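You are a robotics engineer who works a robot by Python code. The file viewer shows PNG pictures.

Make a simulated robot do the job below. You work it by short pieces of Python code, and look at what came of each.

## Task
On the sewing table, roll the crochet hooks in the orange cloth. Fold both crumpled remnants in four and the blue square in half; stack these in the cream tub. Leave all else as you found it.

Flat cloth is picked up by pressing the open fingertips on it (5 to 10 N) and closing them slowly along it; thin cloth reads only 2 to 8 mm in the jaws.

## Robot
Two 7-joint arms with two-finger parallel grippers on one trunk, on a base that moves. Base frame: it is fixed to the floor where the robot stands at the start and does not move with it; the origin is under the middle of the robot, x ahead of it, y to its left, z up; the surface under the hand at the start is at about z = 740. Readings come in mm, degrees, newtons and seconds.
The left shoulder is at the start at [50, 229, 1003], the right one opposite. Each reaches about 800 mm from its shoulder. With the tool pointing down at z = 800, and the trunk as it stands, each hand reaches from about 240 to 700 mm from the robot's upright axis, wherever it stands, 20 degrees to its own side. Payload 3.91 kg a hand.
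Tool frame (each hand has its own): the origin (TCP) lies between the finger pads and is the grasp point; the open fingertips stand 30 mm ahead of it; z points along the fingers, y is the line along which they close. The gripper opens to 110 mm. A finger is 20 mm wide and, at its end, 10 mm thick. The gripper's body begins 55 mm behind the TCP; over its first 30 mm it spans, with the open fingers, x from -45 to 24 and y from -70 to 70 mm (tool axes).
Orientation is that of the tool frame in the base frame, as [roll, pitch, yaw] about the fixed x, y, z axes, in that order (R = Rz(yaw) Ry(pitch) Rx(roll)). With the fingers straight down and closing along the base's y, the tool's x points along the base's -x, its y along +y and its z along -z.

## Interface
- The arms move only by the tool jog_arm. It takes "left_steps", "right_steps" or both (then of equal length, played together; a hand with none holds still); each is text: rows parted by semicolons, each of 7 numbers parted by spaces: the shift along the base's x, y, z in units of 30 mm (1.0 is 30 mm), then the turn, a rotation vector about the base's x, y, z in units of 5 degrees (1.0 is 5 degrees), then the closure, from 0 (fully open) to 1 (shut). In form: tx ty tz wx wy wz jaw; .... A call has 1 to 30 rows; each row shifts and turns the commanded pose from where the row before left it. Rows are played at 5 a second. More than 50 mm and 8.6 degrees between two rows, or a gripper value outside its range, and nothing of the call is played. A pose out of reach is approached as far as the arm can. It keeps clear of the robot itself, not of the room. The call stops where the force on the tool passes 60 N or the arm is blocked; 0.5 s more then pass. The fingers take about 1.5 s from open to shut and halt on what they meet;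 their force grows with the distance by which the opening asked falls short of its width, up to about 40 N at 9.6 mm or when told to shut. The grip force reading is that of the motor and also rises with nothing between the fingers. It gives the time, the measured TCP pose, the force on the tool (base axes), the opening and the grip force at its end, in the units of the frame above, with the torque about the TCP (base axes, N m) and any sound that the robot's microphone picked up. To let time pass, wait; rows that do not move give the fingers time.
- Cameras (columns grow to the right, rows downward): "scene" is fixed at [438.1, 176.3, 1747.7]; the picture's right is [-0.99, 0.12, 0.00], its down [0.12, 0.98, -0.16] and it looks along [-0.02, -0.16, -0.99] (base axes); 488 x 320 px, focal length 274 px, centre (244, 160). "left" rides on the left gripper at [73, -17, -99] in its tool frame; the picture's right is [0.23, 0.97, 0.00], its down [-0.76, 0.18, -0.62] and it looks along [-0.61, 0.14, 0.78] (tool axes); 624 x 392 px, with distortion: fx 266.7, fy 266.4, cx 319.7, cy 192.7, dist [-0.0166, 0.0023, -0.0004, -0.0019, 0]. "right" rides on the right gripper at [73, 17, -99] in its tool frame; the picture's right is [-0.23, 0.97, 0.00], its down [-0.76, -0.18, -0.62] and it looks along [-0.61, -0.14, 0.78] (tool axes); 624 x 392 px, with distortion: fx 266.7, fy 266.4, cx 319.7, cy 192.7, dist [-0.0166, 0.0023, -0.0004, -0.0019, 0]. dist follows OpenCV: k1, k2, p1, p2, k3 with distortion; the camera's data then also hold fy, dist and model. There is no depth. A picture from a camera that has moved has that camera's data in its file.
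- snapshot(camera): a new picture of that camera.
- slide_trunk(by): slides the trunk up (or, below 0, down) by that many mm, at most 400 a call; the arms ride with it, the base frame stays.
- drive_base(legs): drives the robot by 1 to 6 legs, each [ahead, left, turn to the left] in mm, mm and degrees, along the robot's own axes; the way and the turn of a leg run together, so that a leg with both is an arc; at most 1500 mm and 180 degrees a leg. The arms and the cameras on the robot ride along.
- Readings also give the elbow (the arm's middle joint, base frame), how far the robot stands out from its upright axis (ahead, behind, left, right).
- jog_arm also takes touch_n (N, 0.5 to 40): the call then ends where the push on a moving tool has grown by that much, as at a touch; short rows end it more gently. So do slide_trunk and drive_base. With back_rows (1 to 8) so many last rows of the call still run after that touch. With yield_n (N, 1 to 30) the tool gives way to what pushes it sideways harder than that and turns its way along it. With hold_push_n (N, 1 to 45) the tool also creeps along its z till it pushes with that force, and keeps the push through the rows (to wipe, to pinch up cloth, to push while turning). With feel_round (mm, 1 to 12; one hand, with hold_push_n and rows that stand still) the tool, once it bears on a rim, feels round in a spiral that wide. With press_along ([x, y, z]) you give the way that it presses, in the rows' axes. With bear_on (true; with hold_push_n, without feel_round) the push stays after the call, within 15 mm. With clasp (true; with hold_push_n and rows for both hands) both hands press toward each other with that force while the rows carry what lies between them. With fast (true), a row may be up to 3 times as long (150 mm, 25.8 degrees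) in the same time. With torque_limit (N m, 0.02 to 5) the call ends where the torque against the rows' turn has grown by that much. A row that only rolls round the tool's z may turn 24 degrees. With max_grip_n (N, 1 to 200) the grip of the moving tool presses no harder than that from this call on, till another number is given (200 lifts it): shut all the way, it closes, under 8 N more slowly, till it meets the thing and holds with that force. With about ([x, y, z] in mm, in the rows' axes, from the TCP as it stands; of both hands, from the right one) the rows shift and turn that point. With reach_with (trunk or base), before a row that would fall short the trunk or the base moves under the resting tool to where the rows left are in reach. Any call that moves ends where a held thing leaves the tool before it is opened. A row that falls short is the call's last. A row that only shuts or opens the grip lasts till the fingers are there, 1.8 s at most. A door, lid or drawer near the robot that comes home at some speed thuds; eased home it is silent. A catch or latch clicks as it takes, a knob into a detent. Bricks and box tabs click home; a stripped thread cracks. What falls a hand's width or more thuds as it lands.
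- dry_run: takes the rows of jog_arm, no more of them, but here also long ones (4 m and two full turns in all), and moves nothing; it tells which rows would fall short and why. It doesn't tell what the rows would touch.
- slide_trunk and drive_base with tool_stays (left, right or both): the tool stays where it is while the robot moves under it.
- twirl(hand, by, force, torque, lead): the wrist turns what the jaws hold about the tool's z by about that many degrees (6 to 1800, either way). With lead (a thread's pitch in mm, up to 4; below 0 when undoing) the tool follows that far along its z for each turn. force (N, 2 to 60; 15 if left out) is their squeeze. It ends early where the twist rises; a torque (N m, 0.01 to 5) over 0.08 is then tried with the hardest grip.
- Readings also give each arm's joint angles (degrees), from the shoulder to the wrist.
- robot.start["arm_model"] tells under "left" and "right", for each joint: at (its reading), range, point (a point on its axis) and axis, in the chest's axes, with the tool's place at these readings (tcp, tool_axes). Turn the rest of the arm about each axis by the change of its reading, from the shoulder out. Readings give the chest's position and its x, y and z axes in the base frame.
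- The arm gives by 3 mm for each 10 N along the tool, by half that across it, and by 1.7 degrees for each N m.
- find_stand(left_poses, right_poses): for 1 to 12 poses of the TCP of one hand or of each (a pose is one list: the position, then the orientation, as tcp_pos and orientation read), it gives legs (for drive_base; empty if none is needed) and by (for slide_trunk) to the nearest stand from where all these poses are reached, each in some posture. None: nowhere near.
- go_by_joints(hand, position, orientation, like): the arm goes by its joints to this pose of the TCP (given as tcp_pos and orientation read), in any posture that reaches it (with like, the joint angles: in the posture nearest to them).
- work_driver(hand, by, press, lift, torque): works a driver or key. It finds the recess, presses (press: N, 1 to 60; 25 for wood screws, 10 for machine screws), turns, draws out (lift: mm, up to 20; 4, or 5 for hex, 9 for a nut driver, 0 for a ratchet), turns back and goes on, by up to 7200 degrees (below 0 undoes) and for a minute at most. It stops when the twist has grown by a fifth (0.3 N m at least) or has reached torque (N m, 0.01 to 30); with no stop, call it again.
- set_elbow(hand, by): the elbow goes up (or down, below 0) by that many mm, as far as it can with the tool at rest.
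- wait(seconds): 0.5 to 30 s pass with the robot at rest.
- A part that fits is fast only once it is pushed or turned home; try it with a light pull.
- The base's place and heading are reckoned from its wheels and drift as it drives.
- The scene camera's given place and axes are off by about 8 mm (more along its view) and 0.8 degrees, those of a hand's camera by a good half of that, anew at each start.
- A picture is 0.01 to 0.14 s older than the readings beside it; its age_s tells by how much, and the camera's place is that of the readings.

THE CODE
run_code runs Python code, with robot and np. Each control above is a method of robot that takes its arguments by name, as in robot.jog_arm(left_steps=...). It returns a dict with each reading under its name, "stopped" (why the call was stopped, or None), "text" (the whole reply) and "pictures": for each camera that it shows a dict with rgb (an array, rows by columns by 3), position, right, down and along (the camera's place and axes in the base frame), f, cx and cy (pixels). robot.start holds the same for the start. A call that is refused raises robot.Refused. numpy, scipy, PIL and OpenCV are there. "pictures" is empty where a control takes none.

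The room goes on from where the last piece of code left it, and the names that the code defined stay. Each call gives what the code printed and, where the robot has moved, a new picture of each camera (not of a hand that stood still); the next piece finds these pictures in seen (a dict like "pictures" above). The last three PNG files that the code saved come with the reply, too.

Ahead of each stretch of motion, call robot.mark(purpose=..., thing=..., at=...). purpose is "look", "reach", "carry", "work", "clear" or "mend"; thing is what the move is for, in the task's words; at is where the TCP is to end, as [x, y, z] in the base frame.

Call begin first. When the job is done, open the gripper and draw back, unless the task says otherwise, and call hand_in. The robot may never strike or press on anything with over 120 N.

Request:
begin()

```text
The code runs in /workdir/runs/start0.
time_s: 0.0
left_tcp_pos: [460.9, 134.0, 934.8]
left_orientation: [-179.6, -0.3, 180.0]
left_wrist_force: [0.0, 0.0, 0.0]
left_moment: [0.0, 0.0, 0.0]
left_gripper_width: 109.9
left_grasp_force: 0.0
left_joint angles: [107.1, 34.5, -90.8, 95.6, 105.4, -97.2, 62.1]
left_elbow: [305.0, 388.1, 1080.9]
right_tcp_pos: [332.0, -249.7, 911.5]
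right_orientation: [180.0, -0.2, -179.9]
right_wrist_force: [0.0, 0.0, 0.0]
right_moment: [0.0, 0.0, 0.0]
right_gripper_width: 109.9
right_grasp_force: 0.1
right_joint angles: [113.4, 66.5, -94.7, 128.8, -72.0, 97.3, -117.1]
right_elbow: [180.9, -505.0, 1058.0]
trunk travel left (down, up): [-223.0, 280.0]
robot x, y, heading: [2.6, 0.6, -0.1]
stands out: [510.0, 300.0, 450.0, 570.0]
chest position: [-0.1, -0.1, 1002.9]
chest axes: [[1.0, 0.0, 0.0], [0.0, 1.0, 0.0], [0.0, 0.0, 1.0]]
at 0 s; pictures: scene, right, left
```

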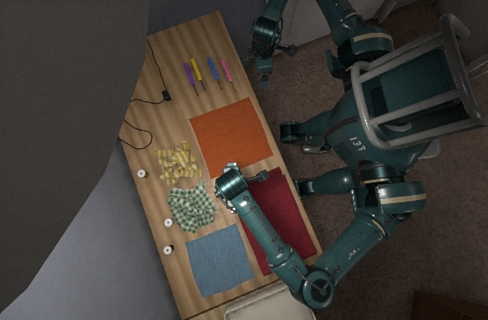

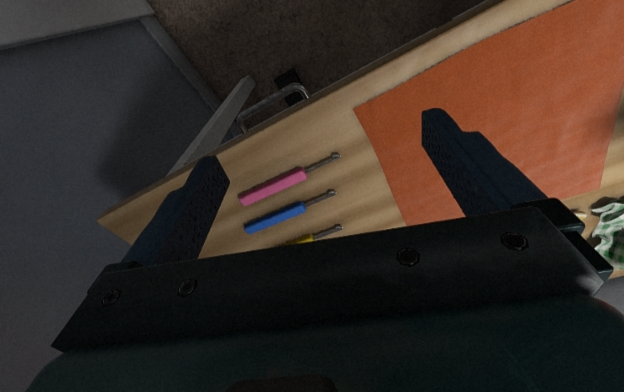

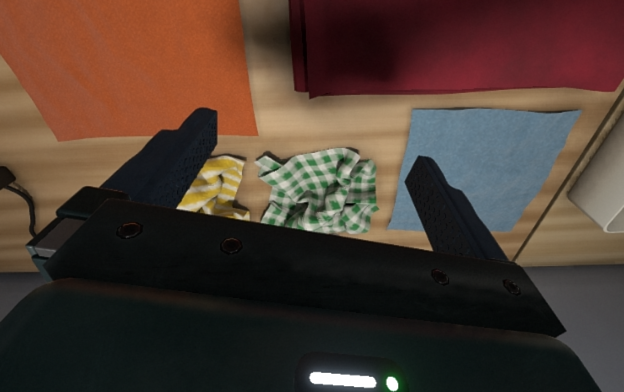

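```python
import cv2, json
from PIL import Image
st=robot.start
print(st.keys())
for k,v in st['pictures'].items():
    print(k,{a:(b if a!='rgb' else b.shape) for a,b in v.items()})
print(st['arm_model'])
def up(rgb,name,s=3,crop=None):
    im=rgb
    if crop: im=rgb[crop[1]:crop[3],crop[0]:crop[2]]
    im=cv2.resize(np.ascontiguousarray(im),None,fx=s,fy=s,interpolation=cv2.INTER_CUBIC)
    Image.fromarray(im).save(name)
up(st['pictures']['scene']['rgb'],'s.png',4,(90,0,380,320))
up(st['pictures']['left']['rgb'],'l.png',2)
up(st['pictures']['right']['rgb'],'r.png',2)
```

```text
dict_keys(['stopped', 'text', 'time_s', 'left_tcp_pos', 'left_orientation', 'left_wrist_force', 'left_moment', 'left_gripper_width', 'left_grasp_force', 'left_joint angles', 'left_elbow', 'right_tcp_pos', 'right_orientation', 'right_wrist_force', 'right_moment', 'right_gripper_width', 'right_grasp_force', 'right_joint angles', 'right_elbow', 'trunk travel left (down, up)', 'robot x, y, heading', 'stands out', 'chest position', 'chest axes', 'pictures', 'arm_model'])
scene {'position': array([ 438.1,  176.3, 1747.7]), 'right': array([-0.993 ,  0.1182,  0.    ]), 'down': array([ 0.1167,  0.9801, -0.1608]), 'along': array([-0.019 , -0.1597, -0.987 ]), 'f': 274.5, 'cx': 244.0, 'cy': 160.0, 'age_s': 0.111, 'rgb': (320, 488, 3)}
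right {'position': array([ 258.3, -232.6, 1009.2]), 'right': array([ 0.2241,  0.9746, -0.001 ]), 'down': array([ 0.7648, -0.1751,  0.62  ]), 'along': array([ 0.6041, -0.1397, -0.7846]), 'f': 266.7, 'cx': 319.7, 'cy': 192.7, 'fy': 266.4, 'dist': array([-0.0166,  0.0023, -0.0004, -0.0019,  0.    ]), 'model': 'radial', 'age_s': 0.048, 'rgb': (392, 624, 3)}
left {'position': array([ 388.8,  116.1, 1032.8]), 'right': array([-0.2295,  0.9732, -0.006 ]), 'down': array([0.7648, 0.1841, 0.6174]), 'along': array([ 0.602 ,  0.1372, -0.7866]), 'f': 266.7, 'cx': 319.7, 'cy': 192.7, 'fy': 266.4, 'dist': array([-0.0166,  0.0023, -0.0004, -0.0019,  0.    ]), 'model': 'radial', 'age_s': 0.037, 'rgb': (392, 624, 3)}
{'left': {'at': [107.08, 34.5, -90.77, 95.59, 105.38, -97.2, 62.07], 'range': [[-66.0, 170.0], [-23.0, 147.0], [-147.0, 147.0], [2.0, 144.0], [-164.0, 164.0], [-115.0, 115.0], [-172.0, 172.0]], 'point': [[50.0, 164.6, 0.0], [50.0, 229.0, 0.0], [123.3, 281.7, 22.5], [305.1, 388.1, 78.1], [366.6, 313.7, 95.6], [461.7, 135.2, 121.9], [461.4, 134.8, 66.9]], 'axis': [[0.0, -1.0, 0.0], [-0.2936, 0.0, 0.9559], [-0.7878, -0.5664, -0.242], [0.2863, 0.0111, -0.9581], [-0.466, 0.8753, -0.1291], [-0.8831, -0.469, 0.0074], [0.0047, 0.0069, 1.0]], 'slides': [False, False, False, False, False, False, False], 'tcp': [460.8, 133.8, -68.0], 'tool_axes': [[-1.0, -0.0008, 0.0047], [-0.0008, 1.0, -0.0069], [-0.0047, -0.0069, -1.0]]}, 'right': {'at': [113.44, 66.52, -94.72, 128.77, -71.98, 97.26, -117.08], 'range': [[-66.0, 170.0], [-23.0, 147.0], [-147.0, 147.0], [2.0, 144.0], [-164.0, 164.0], [-115.0, 115.0], [-172.0, 172.0]], 'point': [[50.0, -164.6, 0.0], [50.0, -229.0, 0.0], [84.0, -314.3, 14.7], [180.7, -505.4, 54.9], [240.6, -429.9, 73.0], [332.5, -249.6, 98.6], [332.3, -249.5, 43.6]], 'axis':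 [[0.0, -1.0, 0.0], [0.3977, 0.0, -0.9175], [0.3655, -0.9172, 0.1584], [-0.3272, 0.0327, 0.9444], [0.4506, 0.8839, 0.1255], [-0.8911, 0.4538, 0.003], [-0.0031, 0.0005, -1.0]], 'slides': [False, False, False, False, False, False, False], 'tcp': [331.9, -249.5, -91.4], 'tool_axes': [[-1.0, -0.0017, 0.0031], [-0.0017, 1.0, 0.0005], [-0.0031, 0.0005, -1.0]]}}
at 0 s; pictures: s.png, l.png, r.png
```

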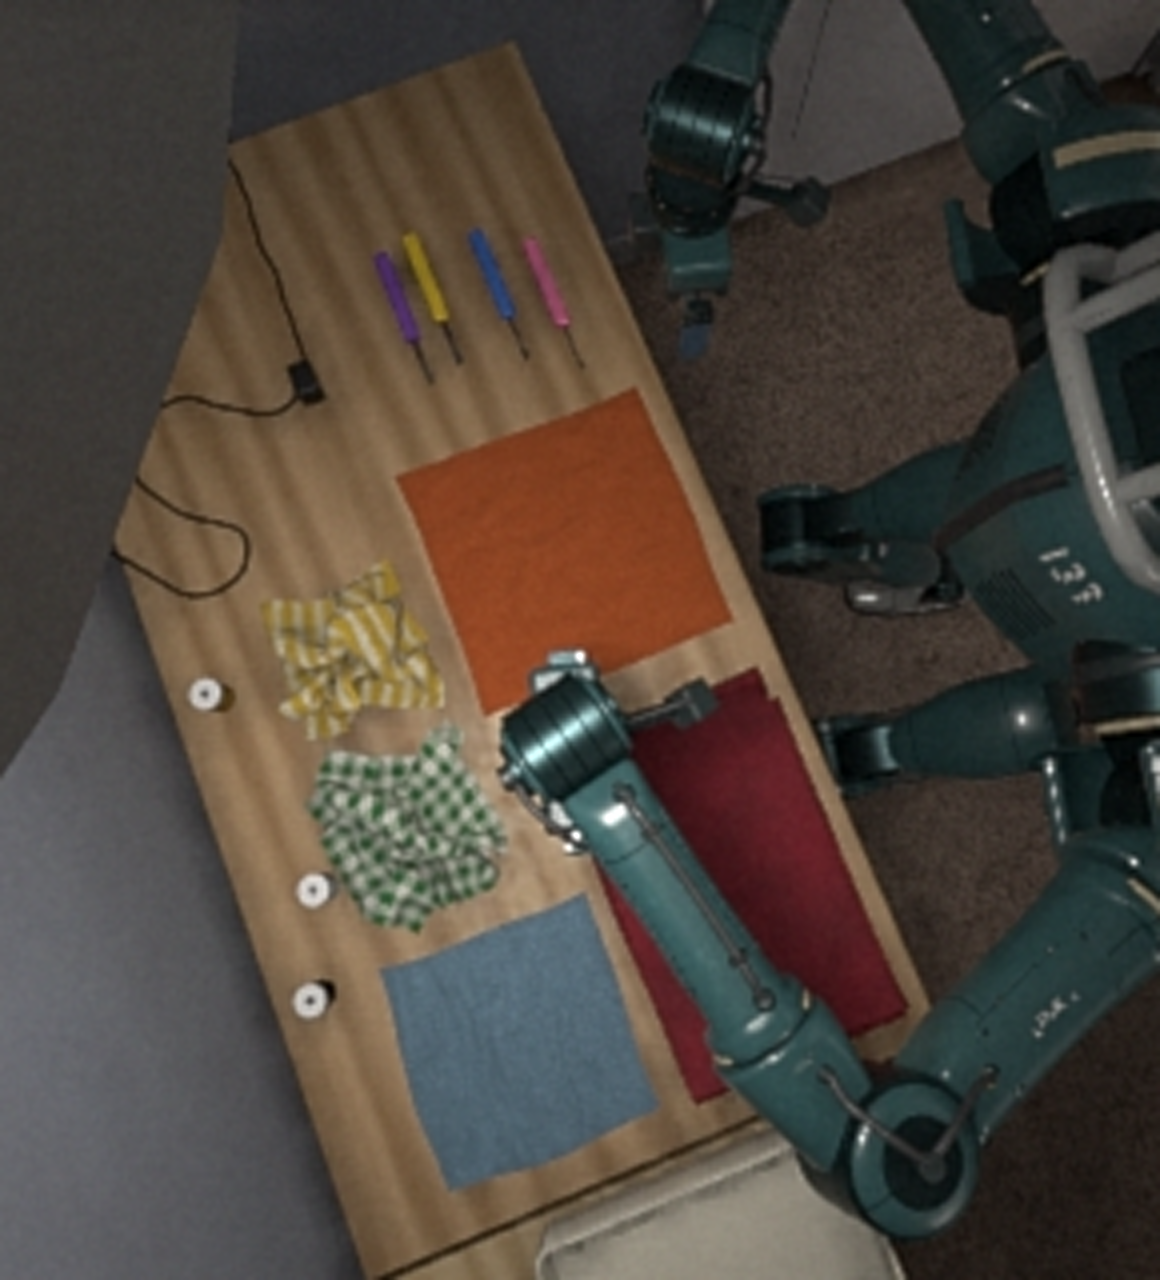

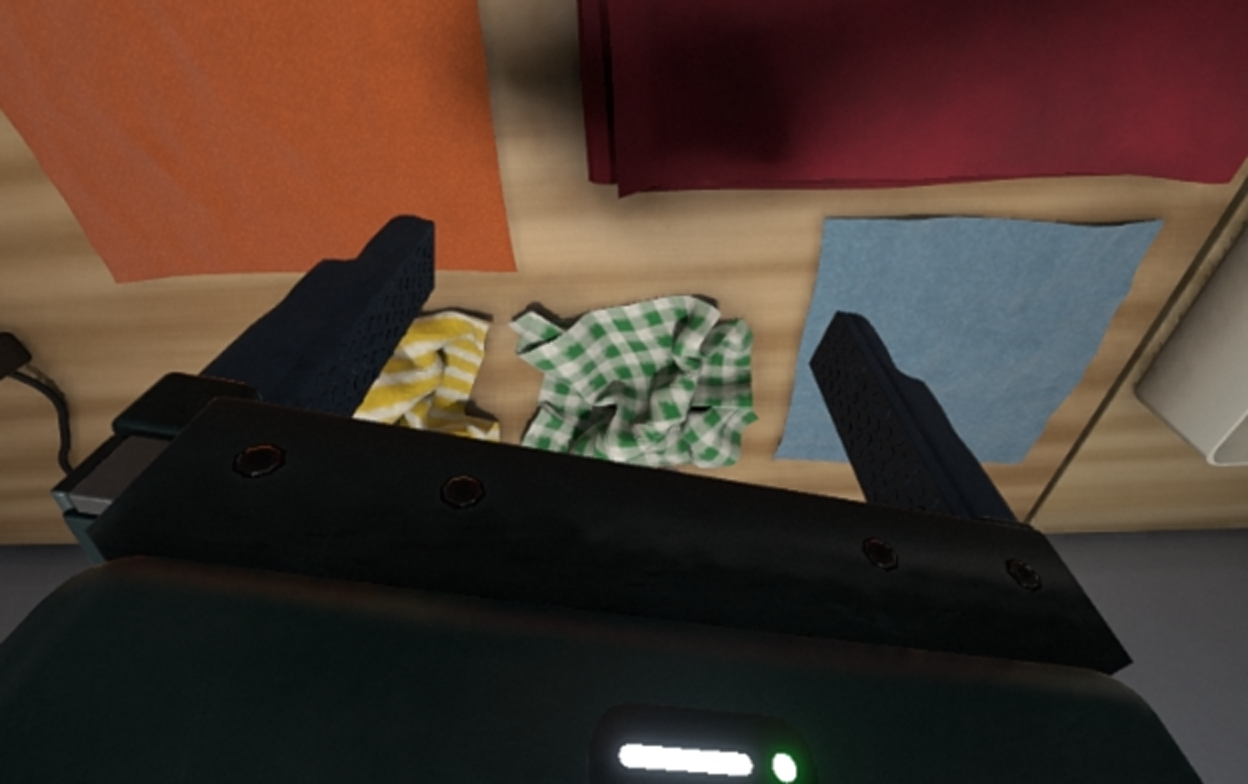

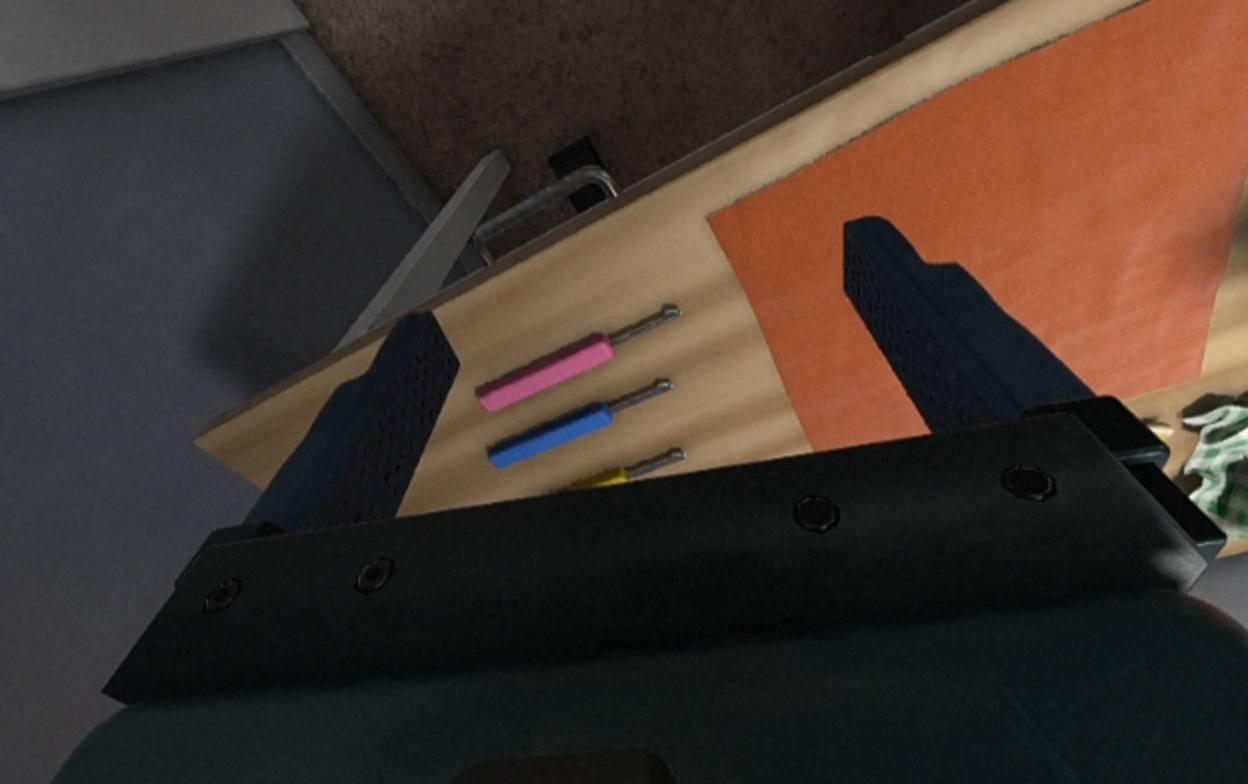

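```python
from scipy.spatial.transform import Rotation as Rot
def Kof(p):
    return np.array([[p['f'],0,p['cx']],[0,p.get('fy',p['f']),p['cy']],[0,0,1.]])
def Rof(p):
    return np.array([p['right'],p['down'],p['along']],float)
def ray(p,u,v):
    K=Kof(p)
    if p.get('dist') is not None:
        x,y=cv2.undistortPoints(np.array([[[u,v]]],float),K,np.array(p['dist'],float))[0,0]
    else:
        x,y=(u-p['cx'])/p['f'],(v-p['cy'])/p['f']
    d=Rof(p).T@np.array([x,y,1.]); return d/np.linalg.norm(d)
def px2w(p,u,v,z=740.):
    d=ray(p,u,v); o=np.array(p['position'],float)
    return o+d*(z-o[2])/d[2]
def w2px(p,P):
    P=np.asarray(P,float); sh=P.shape[:-1]
    Q=(P.reshape(-1,3)-np.array(p['position'],float))@Rof(p).T
    zz=np.where(Q[:,2]>1,Q[:,2],np.nan)
    x=Q[:,0]/zz;y=Q[:,1]/zz
    if p.get('dist') is not None:
        k1,k2,p1,p2,k3=p['dist']; r2=x*x+y*y
        r2=np.where(r2<4,r2,np.nan)
        c=1+k1*r2+k2*r2*r2+k3*r2**3
        x,y=x*c+2*p1*x*y+p2*(r2+2*x*x), y*c+p1*(r2+2*y*y)+2*p2*x*y
    u=p['f']*x+p['cx']; v=p.get('fy',p['f'])*y+p['cy']
    return np.stack([u,v],-1).reshape(sh+(2,))
def ortho(p,xr,yr,z=740.,s=2.0,grid=50,name=None,gain=1.0,marks=None):
    # image: up = +x, left = +y
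    xs=np.arange(xr[1],xr[0],-1/s); ys=np.arange(yr[1],yr[0],-1/s)
    X,Y=np.meshgrid(xs,ys,indexing='ij')
    uv=w2px(p,np.stack([X,Y,np.full_like(X,z)],-1)); uv=np.nan_to_num(uv,nan=-100).astype(np.float32)
    im=cv2.remap(np.ascontiguousarray(p['rgb']),uv[...,0],uv[...,1],cv2.INTER_CUBIC)
    im=np.clip(im*gain,0,255).astype(np.uint8)
    if grid:
        ov=im.copy()
        for x in range(int(np.ceil(xr[0]/grid)*grid),int(xr[1])+1,grid):
            r=int((xr[1]-x)*s); cv2.line(ov,(0,r),(im.shape[1],r),(255,255,255),1)
        for y in range(int(np.ceil(yr[0]/grid)*grid),int(yr[1])+1,grid):
            c=int((yr[1]-y)*s); cv2.line(ov,(c,0),(c,im.shape[0]),(255,255,255),1)
        im=cv2.addWeighted(im,0.75,ov,0.25,0)
        for x in range(int(np.ceil(xr[0]/grid)*grid),int(xr[1])+1,grid):
            r=int((xr[1]-x)*s); cv2.putText(im,str(x),(2,r-2),0,0.4,(0,255,255),1)
        for y in range(int(np.ceil(yr[0]/grid)*grid),int(yr[1])+1,grid):
            c=int((yr[1]-y)*s); cv2.putText(im,str(y),(c+2,12),0,0.4,(0,255,255),1)
    if marks is not None:
        for m in marks:
            cv2.drawMarker(im,(int((yr[1]-m[1])*s),int((xr[1]-m[0])*s)),(255,0,255),cv2.MARKER_CROSS,12,1)
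    if name: Image.fromarray(im).save(name)
    return im
P0=st['pictures']
ortho(P0['scene'],(200,1000),(-550,750),s=1.2,name='s.png',gain=1.3)
ortho(P0['left'],(200,1000),(-550,750),s=1.2,name='l.png')
ortho(P0['right'],(200,1000),(-550,750),s=1.2,name='r.png');
```

```text
at 0 s; pictures: s.png, l.png, r.png
```

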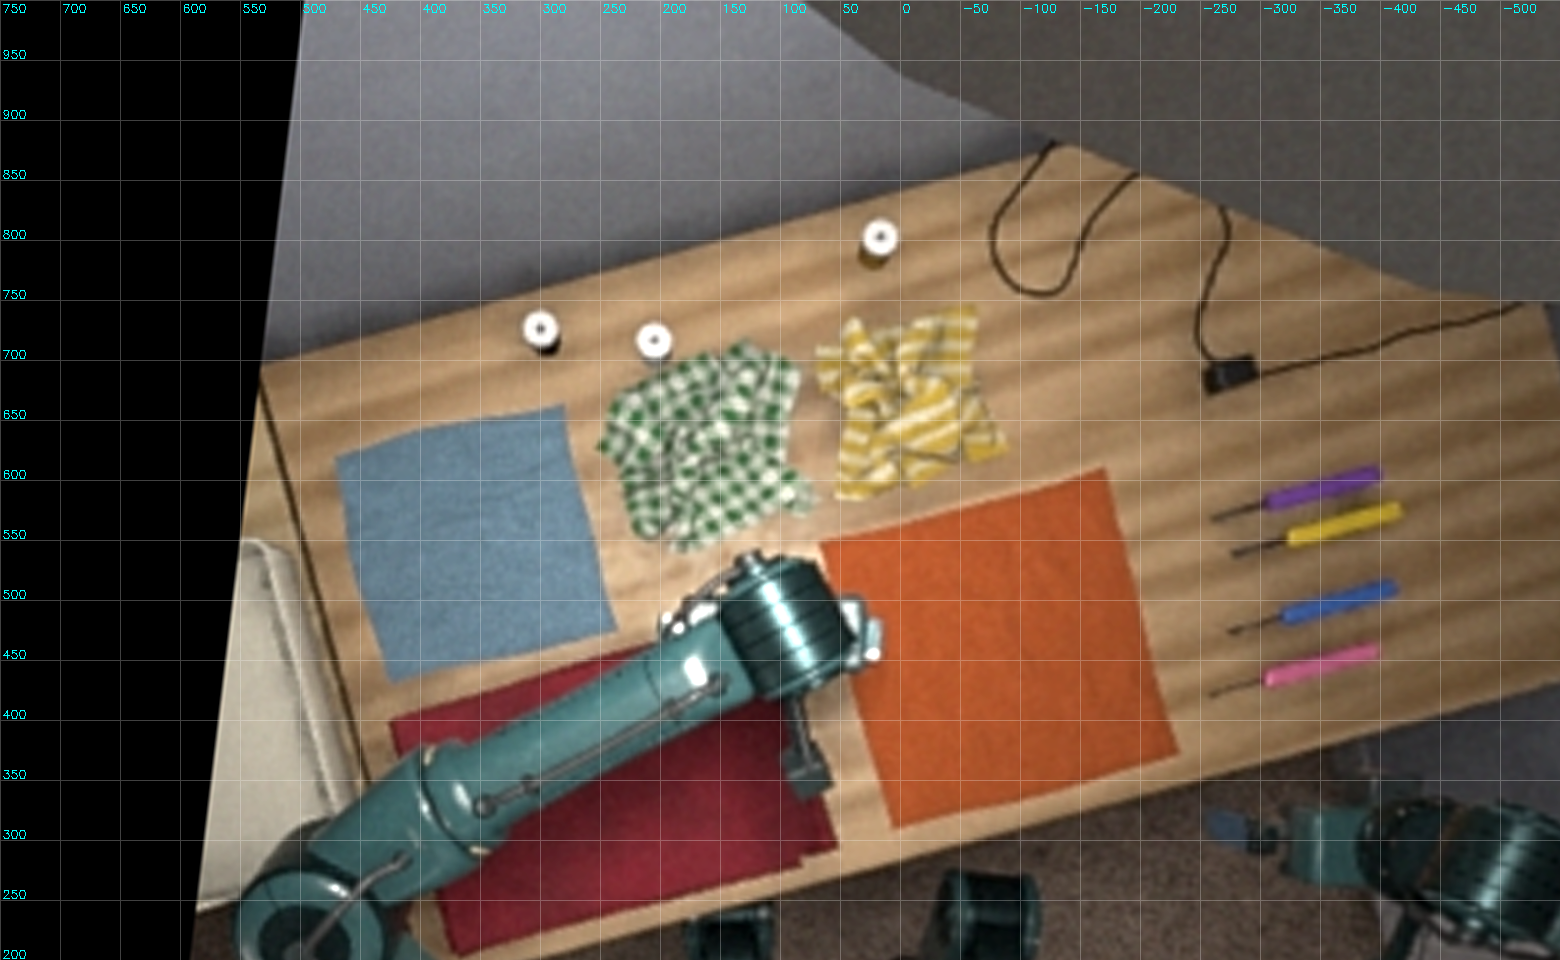

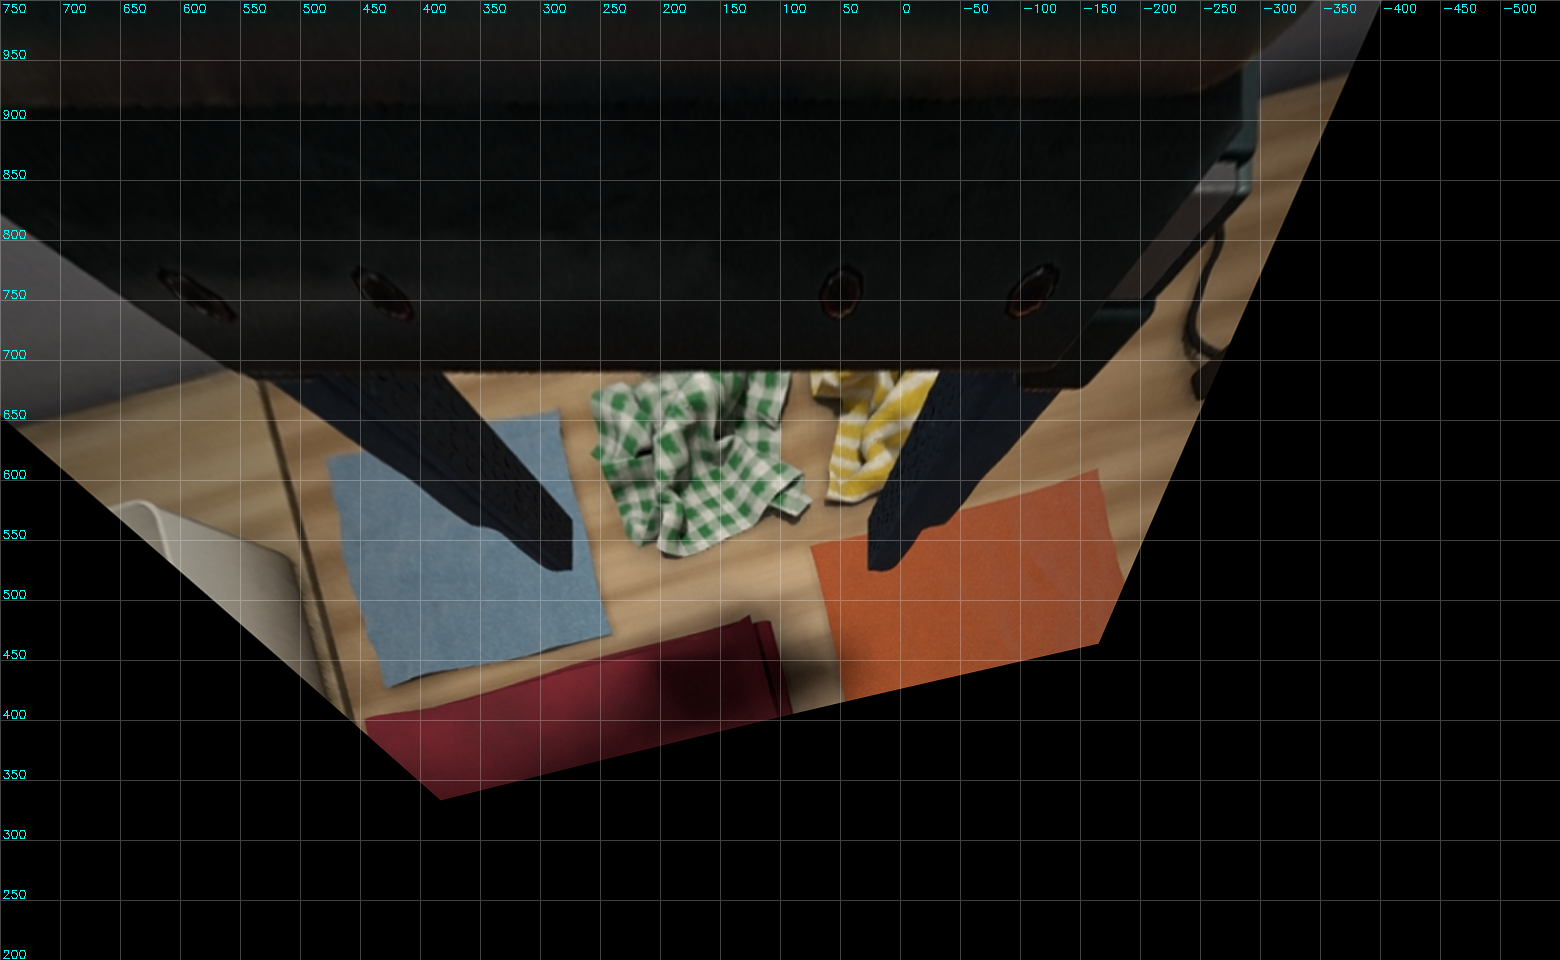

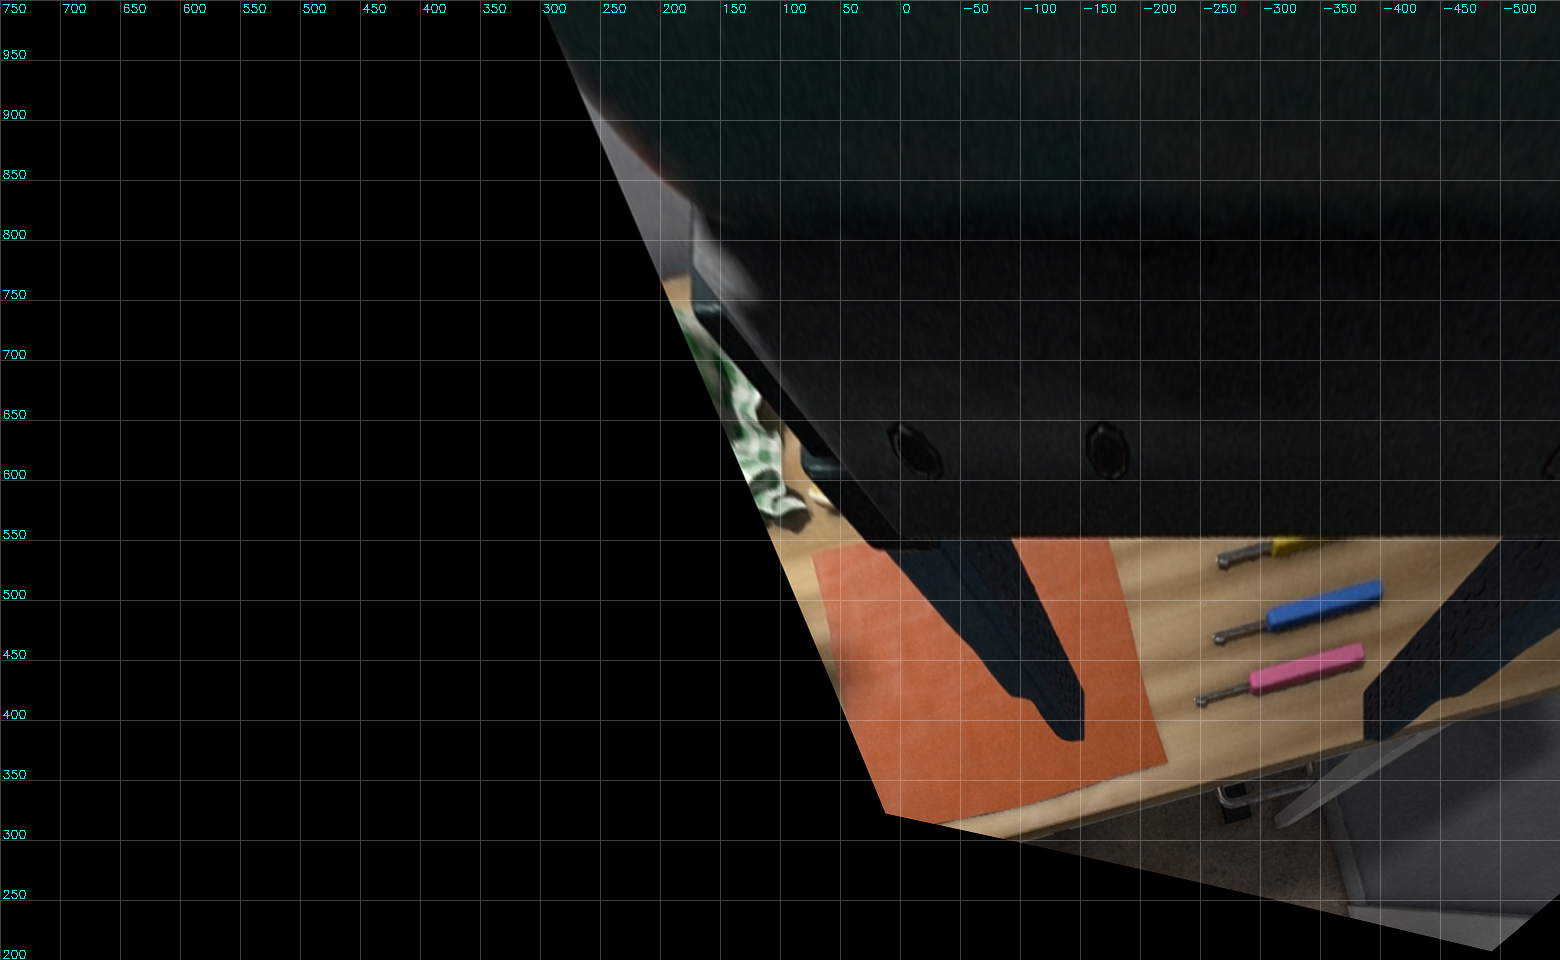

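```python
# average several scene snapshots for less noise
def snap(cam,n=1):
    ps=[robot.snapshot(camera=cam)['pictures'][cam] for i in range(n)]
    p=dict(ps[-1]); p['rgb']=np.mean([q['rgb'] for q in ps],0).astype(np.uint8); return p
S0=snap('scene',4)
g=(255*(S0['rgb']/255.)**0.6).astype(np.uint8)
up(g,'s.png',3)
q=dict(S0);q['rgb']=g
ortho(q,(-900,1100),(-1300,800),z=0,s=0.6,grid=100,name='f.png');
g=dict(P0['right']); g['rgb']=(255*(g['rgb']/255.)**0.5).astype(np.uint8)
up(g['rgb'],'r.png',2)
```

```text
at 0 s; pictures: s.png, f.png, r.png
```

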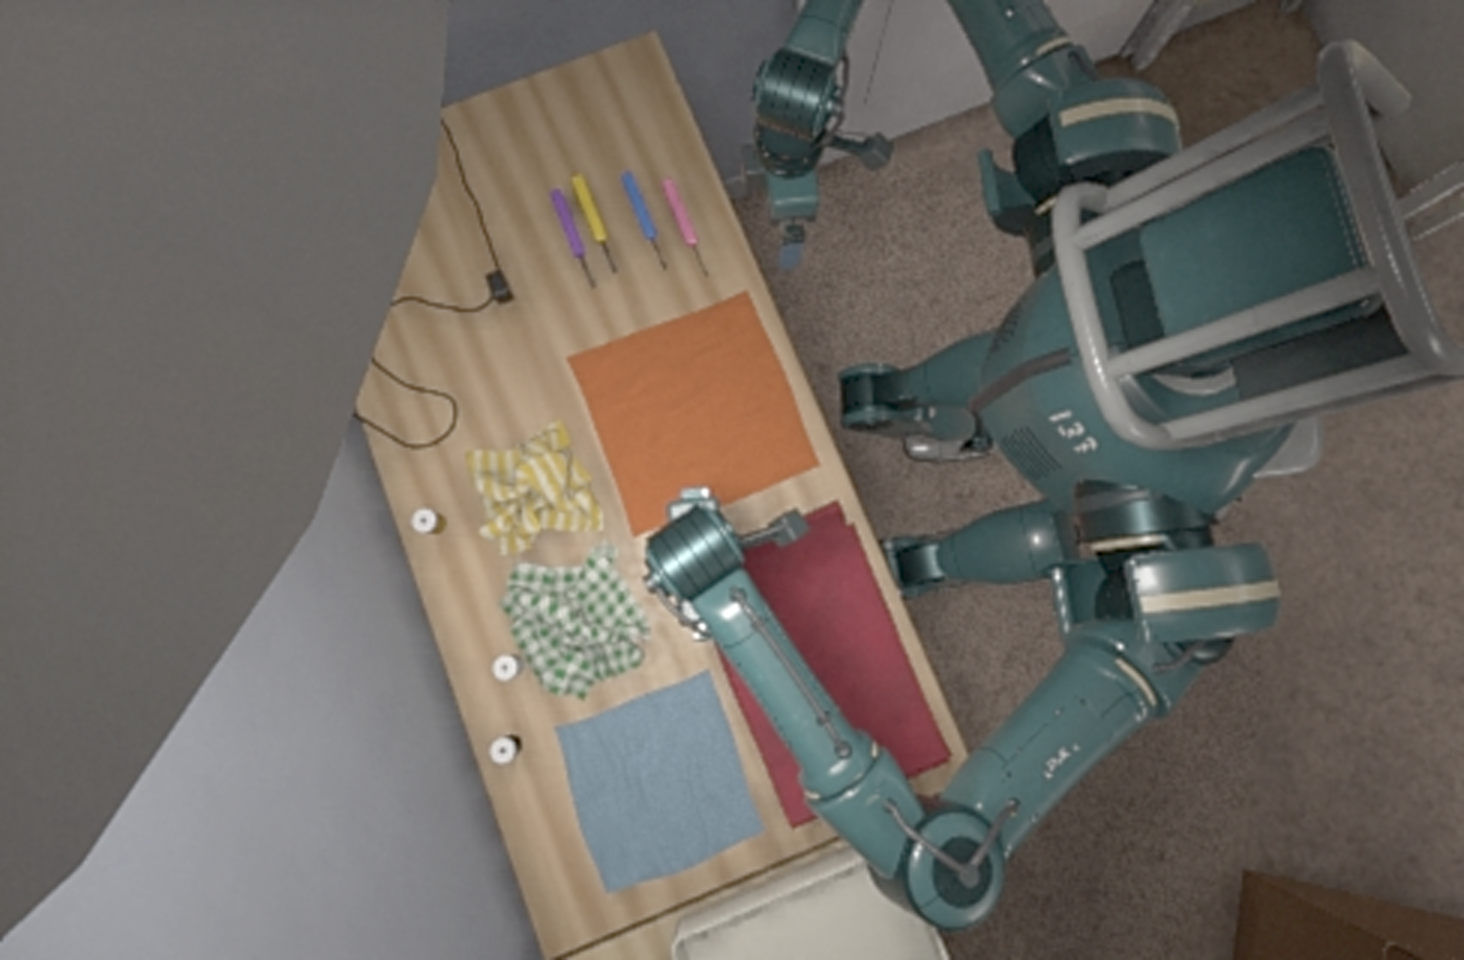

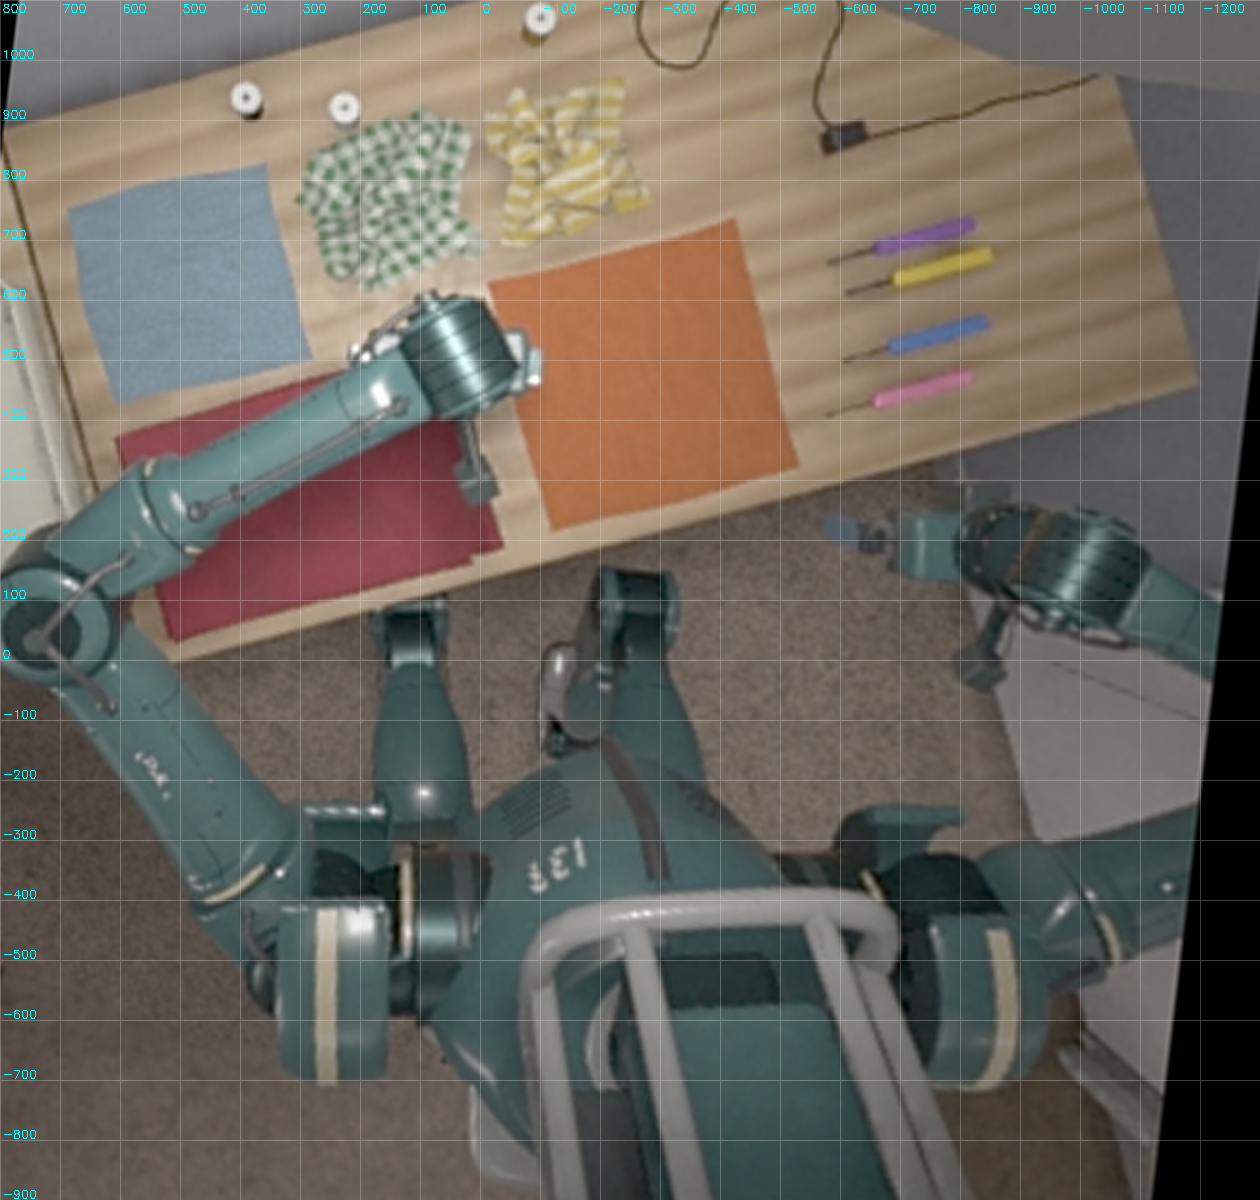

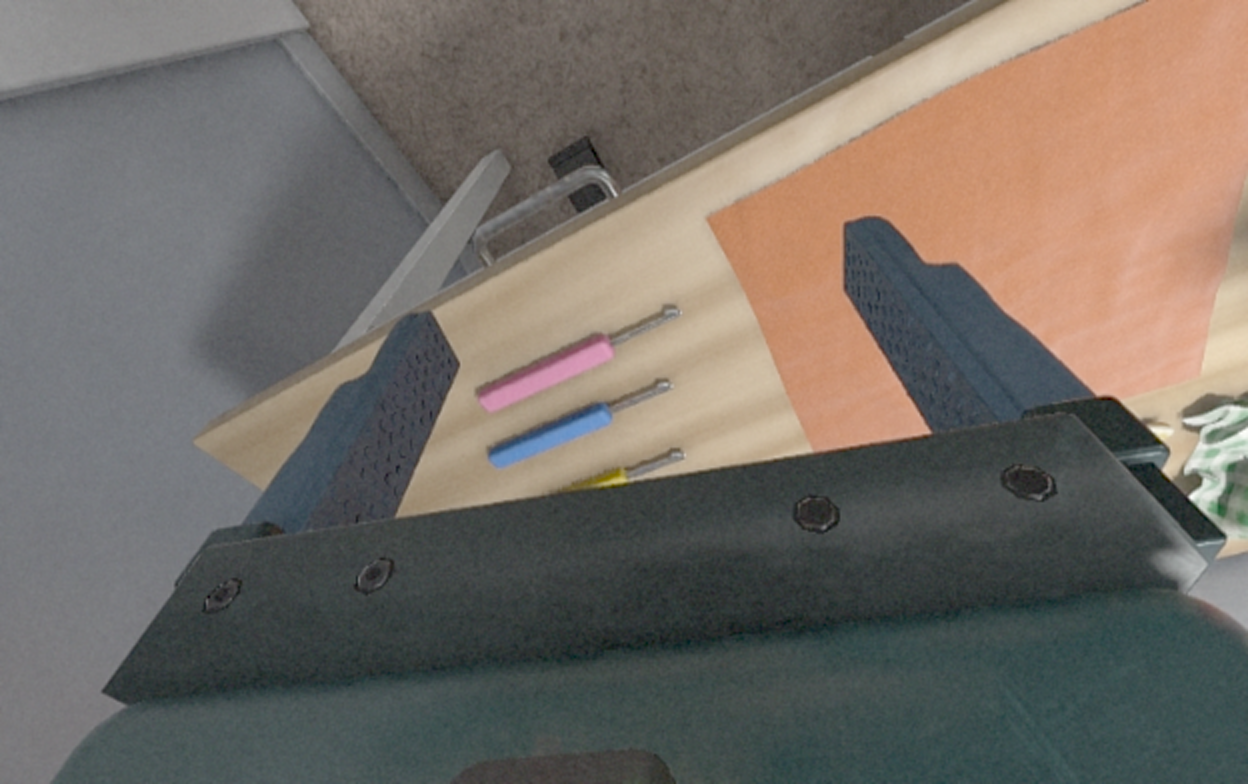

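```python
from scipy.spatial.transform import Slerp
TH=np.radians(15.3)
A=np.array([np.cos(TH),np.sin(TH),0]);B=np.array([-np.sin(TH),np.cos(TH),0]);Z=np.array([0,0,1.])
def T(a,b,z): return a*A+b*B+z*Z
def ab(p): p=np.asarray(p,float); return np.array([p@A,p@B,p[2]])
def Rdown(h):   # tool pointing down, tool x heading h (deg, table frame)
    return Rot.from_euler('xyz',[180,0,h+np.degrees(TH)],degrees=True)
def rv(axis,deg): return Rot.from_rotvec(np.asarray(axis,float)*np.radians(deg))
last=dict(st)
def upd(r):
    for k,v in r.items():
        if k!='pictures': last[k]=v
    return r
def pose(h): return np.array(last[h+'_tcp_pos'],float),Rot.from_euler('xyz',last[h+'_orientation'],degrees=True)
JAW={'left':110.,'right':110.}
def tip(h):
    p,R=pose(h); return p+30*R.apply([0,0,1])
def show(r=None):
    if r is not None and r.get('stopped'): print('STOPPED:',r['stopped'])
    for h in('left','right'):
        p,R=pose(h)
        print(h,'tip(a,b,z)',np.round(ab(tip(h)),1),'zdir',np.round(ab(R.apply([0,0,1])),2),'xdir',np.round(ab(R.apply([1,0,0])),2),'w',last[h+'_gripper_width'],'gf',last[h+'_grasp_force'],'F',last[h+'_wrist_force'],'q',np.round(last[h+'_joint angles']).astype(int).tolist())
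    print('t',last['time_s'],'chest',last['chest position'],'base',last['robot x, y, heading'])
def rows_from(h,seq,start=None):
    # seq: list of (tip position, Rot, opening) one per row
    p,R=pose(h) if start is None else start
    out=[]
    for (t,R2,w) in seq:
        p2=np.asarray(t,float)-30*R2.apply([0,0,1])
        d=(p2-p)/30; a=np.degrees((R2*R.inv()).as_rotvec())/5
        out.append(' '.join('%.4f'%v for v in list(d)+list(a)+[np.clip(1-w/110.,0,1)]))
        p,R=p2,R2
    return '; '.join(out)
def ease(n):
    s=np.arange(1,n+1)/n
    return 0.5*s+0.5*(3*s*s-2*s**3)
def seg(k0,k1,n,e=True,rotvec=None):
    (t0,R0,w0),(t1,R1,w1)=k0,k1
    r=(R1*R0.inv()).as_rotvec() if rotvec is None else rotvec
    ss=ease(n) if e else np.arange(1,n+1)/n
    return [(np.asarray(t0)+(np.asarray(t1)-np.asarray(t0))*s,Rot.from_rotvec(r*s)*R0,w0+(w1-w0)*s) for s in ss]
def cur(h): return (tip(h),pose(h)[1],JAW[h])
def play(L=None,R=None,dry=False,**kw):
    a={}
    if L is not None: a['left_steps']=rows_from('left',L)
    if R is not None: a['right_steps']=rows_from('right',R)
    if dry:
        r=robot.dry_run(**a); print(r['text']); return r
    r=upd(robot.jog_arm(**a,**kw))
    if L is not None: JAW['left']=L[-1][2]
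    if R is not None: JAW['right']=R[-1][2]
    if r.get('stopped'): print('STOPPED:',r['stopped'])
    return r
def mark(purpose,thing,t,R=None):
    p=np.asarray(t,float)+(30*Z if R is None else -30*R.apply([0,0,1]))
    robot.mark(purpose=purpose,thing=thing,at=[float(round(v,1)) for v in p])
def orthoT(p,ar,br,z=740.,s=2.0,grid=20,name=None,gain=1.0,marks=None,gamma=1.0):
    # table frame: up=+a, left=+b
    xs=np.arange(ar[1],ar[0],-1/s); ys=np.arange(br[1],br[0],-1/s)
    X,Y=np.meshgrid(xs,ys,indexing='ij')
    W=X[...,None]*A+Y[...,None]*B+z*Z
    uv=np.nan_to_num(w2px(p,W),nan=-100).astype(np.float32)
    im=cv2.remap(np.ascontiguousarray(p['rgb']),uv[...,0],uv[...,1],cv2.INTER_CUBIC)
    im=np.clip(255*(im/255.)**gamma*gain,0,255).astype(np.uint8)
    if grid:
        ov=im.copy()
        xr=range(int(np.ceil(ar[0]/grid)*grid),int(ar[1])+1,grid); yr=range(int(np.ceil(br[0]/grid)*grid),int(br[1])+1,grid)
        for x in xr: r=int((ar[1]-x)*s); cv2.line(ov,(0,r),(im.shape[1],r),(255,255,255),1)
        for y in yr: c=int((br[1]-y)*s); cv2.line(ov,(c,0),(c,im.shape[0]),(255,255,255),1)
        im=cv2.addWeighted(im,0.8,ov,0.2,0)
        for x in xr: r=int((ar[1]-x)*s); cv2.putText(im,str(x),(2,r+4),0,0.4,(0,255,255),1)
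        for y in yr: c=int((br[1]-y)*s); cv2.putText(im,str(y),(c-14,12),0,0.4,(0,255,255),1)
    if marks is not None:
        for m in marks: cv2.drawMarker(im,(int((br[1]-m[1])*s),int((ar[1]-m[0])*s)),(255,0,255),cv2.MARKER_CROSS,12,1)
    if name: Image.fromarray(im).save(name)
    return im
# own kinematics
AM=st['arm_model']
def fk(h,q):
    m=AM[h]; R=np.eye(3); t=np.zeros(3); pts=[]
    for i in range(7):
        ax=np.array(m['axis'][i]); ax=ax/np.linalg.norm(ax); pt=np.array(m['point'][i])
        pts.append(R@pt+t)
        Ri=Rot.from_rotvec(ax*np.radians(q[i]-m['at'][i])).as_matrix()
        t=t+R@(pt-Ri@pt); R=R@Ri
    return R@np.array(m['tcp'])+t, R@np.array(m['tool_axes']).T, pts
show()
orthoT(S0,(240,830),(-640,420),s=1.5,grid=40,name='s.png',gamma=0.8)
orthoT(P0['right'],(280,520),(-520,-280),z=746,s=4,name='r.png');
# dry run: right hand to hover over hooks, camera outward
k0=cur('right'); k1=(T(467,-480,830),Rdown(-90),75)
h0=np.degrees(np.arctan2(*k0[1].apply([1,0,0])[[1,0]]))%360
print(h0)
sq=seg(k0,k1,14,rotvec=np.array([0,0,np.radians(-74.7-h0)]))
play(R=sq,dry=True);
sq=seg(k0,(k1[0],Rdown(90),75),12)
play(R=sq,dry=True);
```

```text
left tip(a,b,z) [479.7   7.5 904.8] zdir [-0.01 -0.01 -1.  ] xdir [-0.96  0.26  0.01] w 109.9 gf 0.0 F [0.0, 0.0, 0.0] q [107, 34, -91, 96, 105, -97, 62]
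right tip(a,b,z) [ 254.2 -328.4  881.5] zdir [-0.  0. -1.] xdir [-0.97  0.26  0.  ] w 109.9 gf 0.1 F [0.0, 0.0, 0.0] q [113, 66, -95, 129, -72, 97, -117]
t 0.0 chest [-0.1, -0.1, 1002.9] base [2.6, 0.6, -0.1]
180.1
every row is in reach
every row is in reach
at 0 s; pictures: scene, s.png, r.png
```

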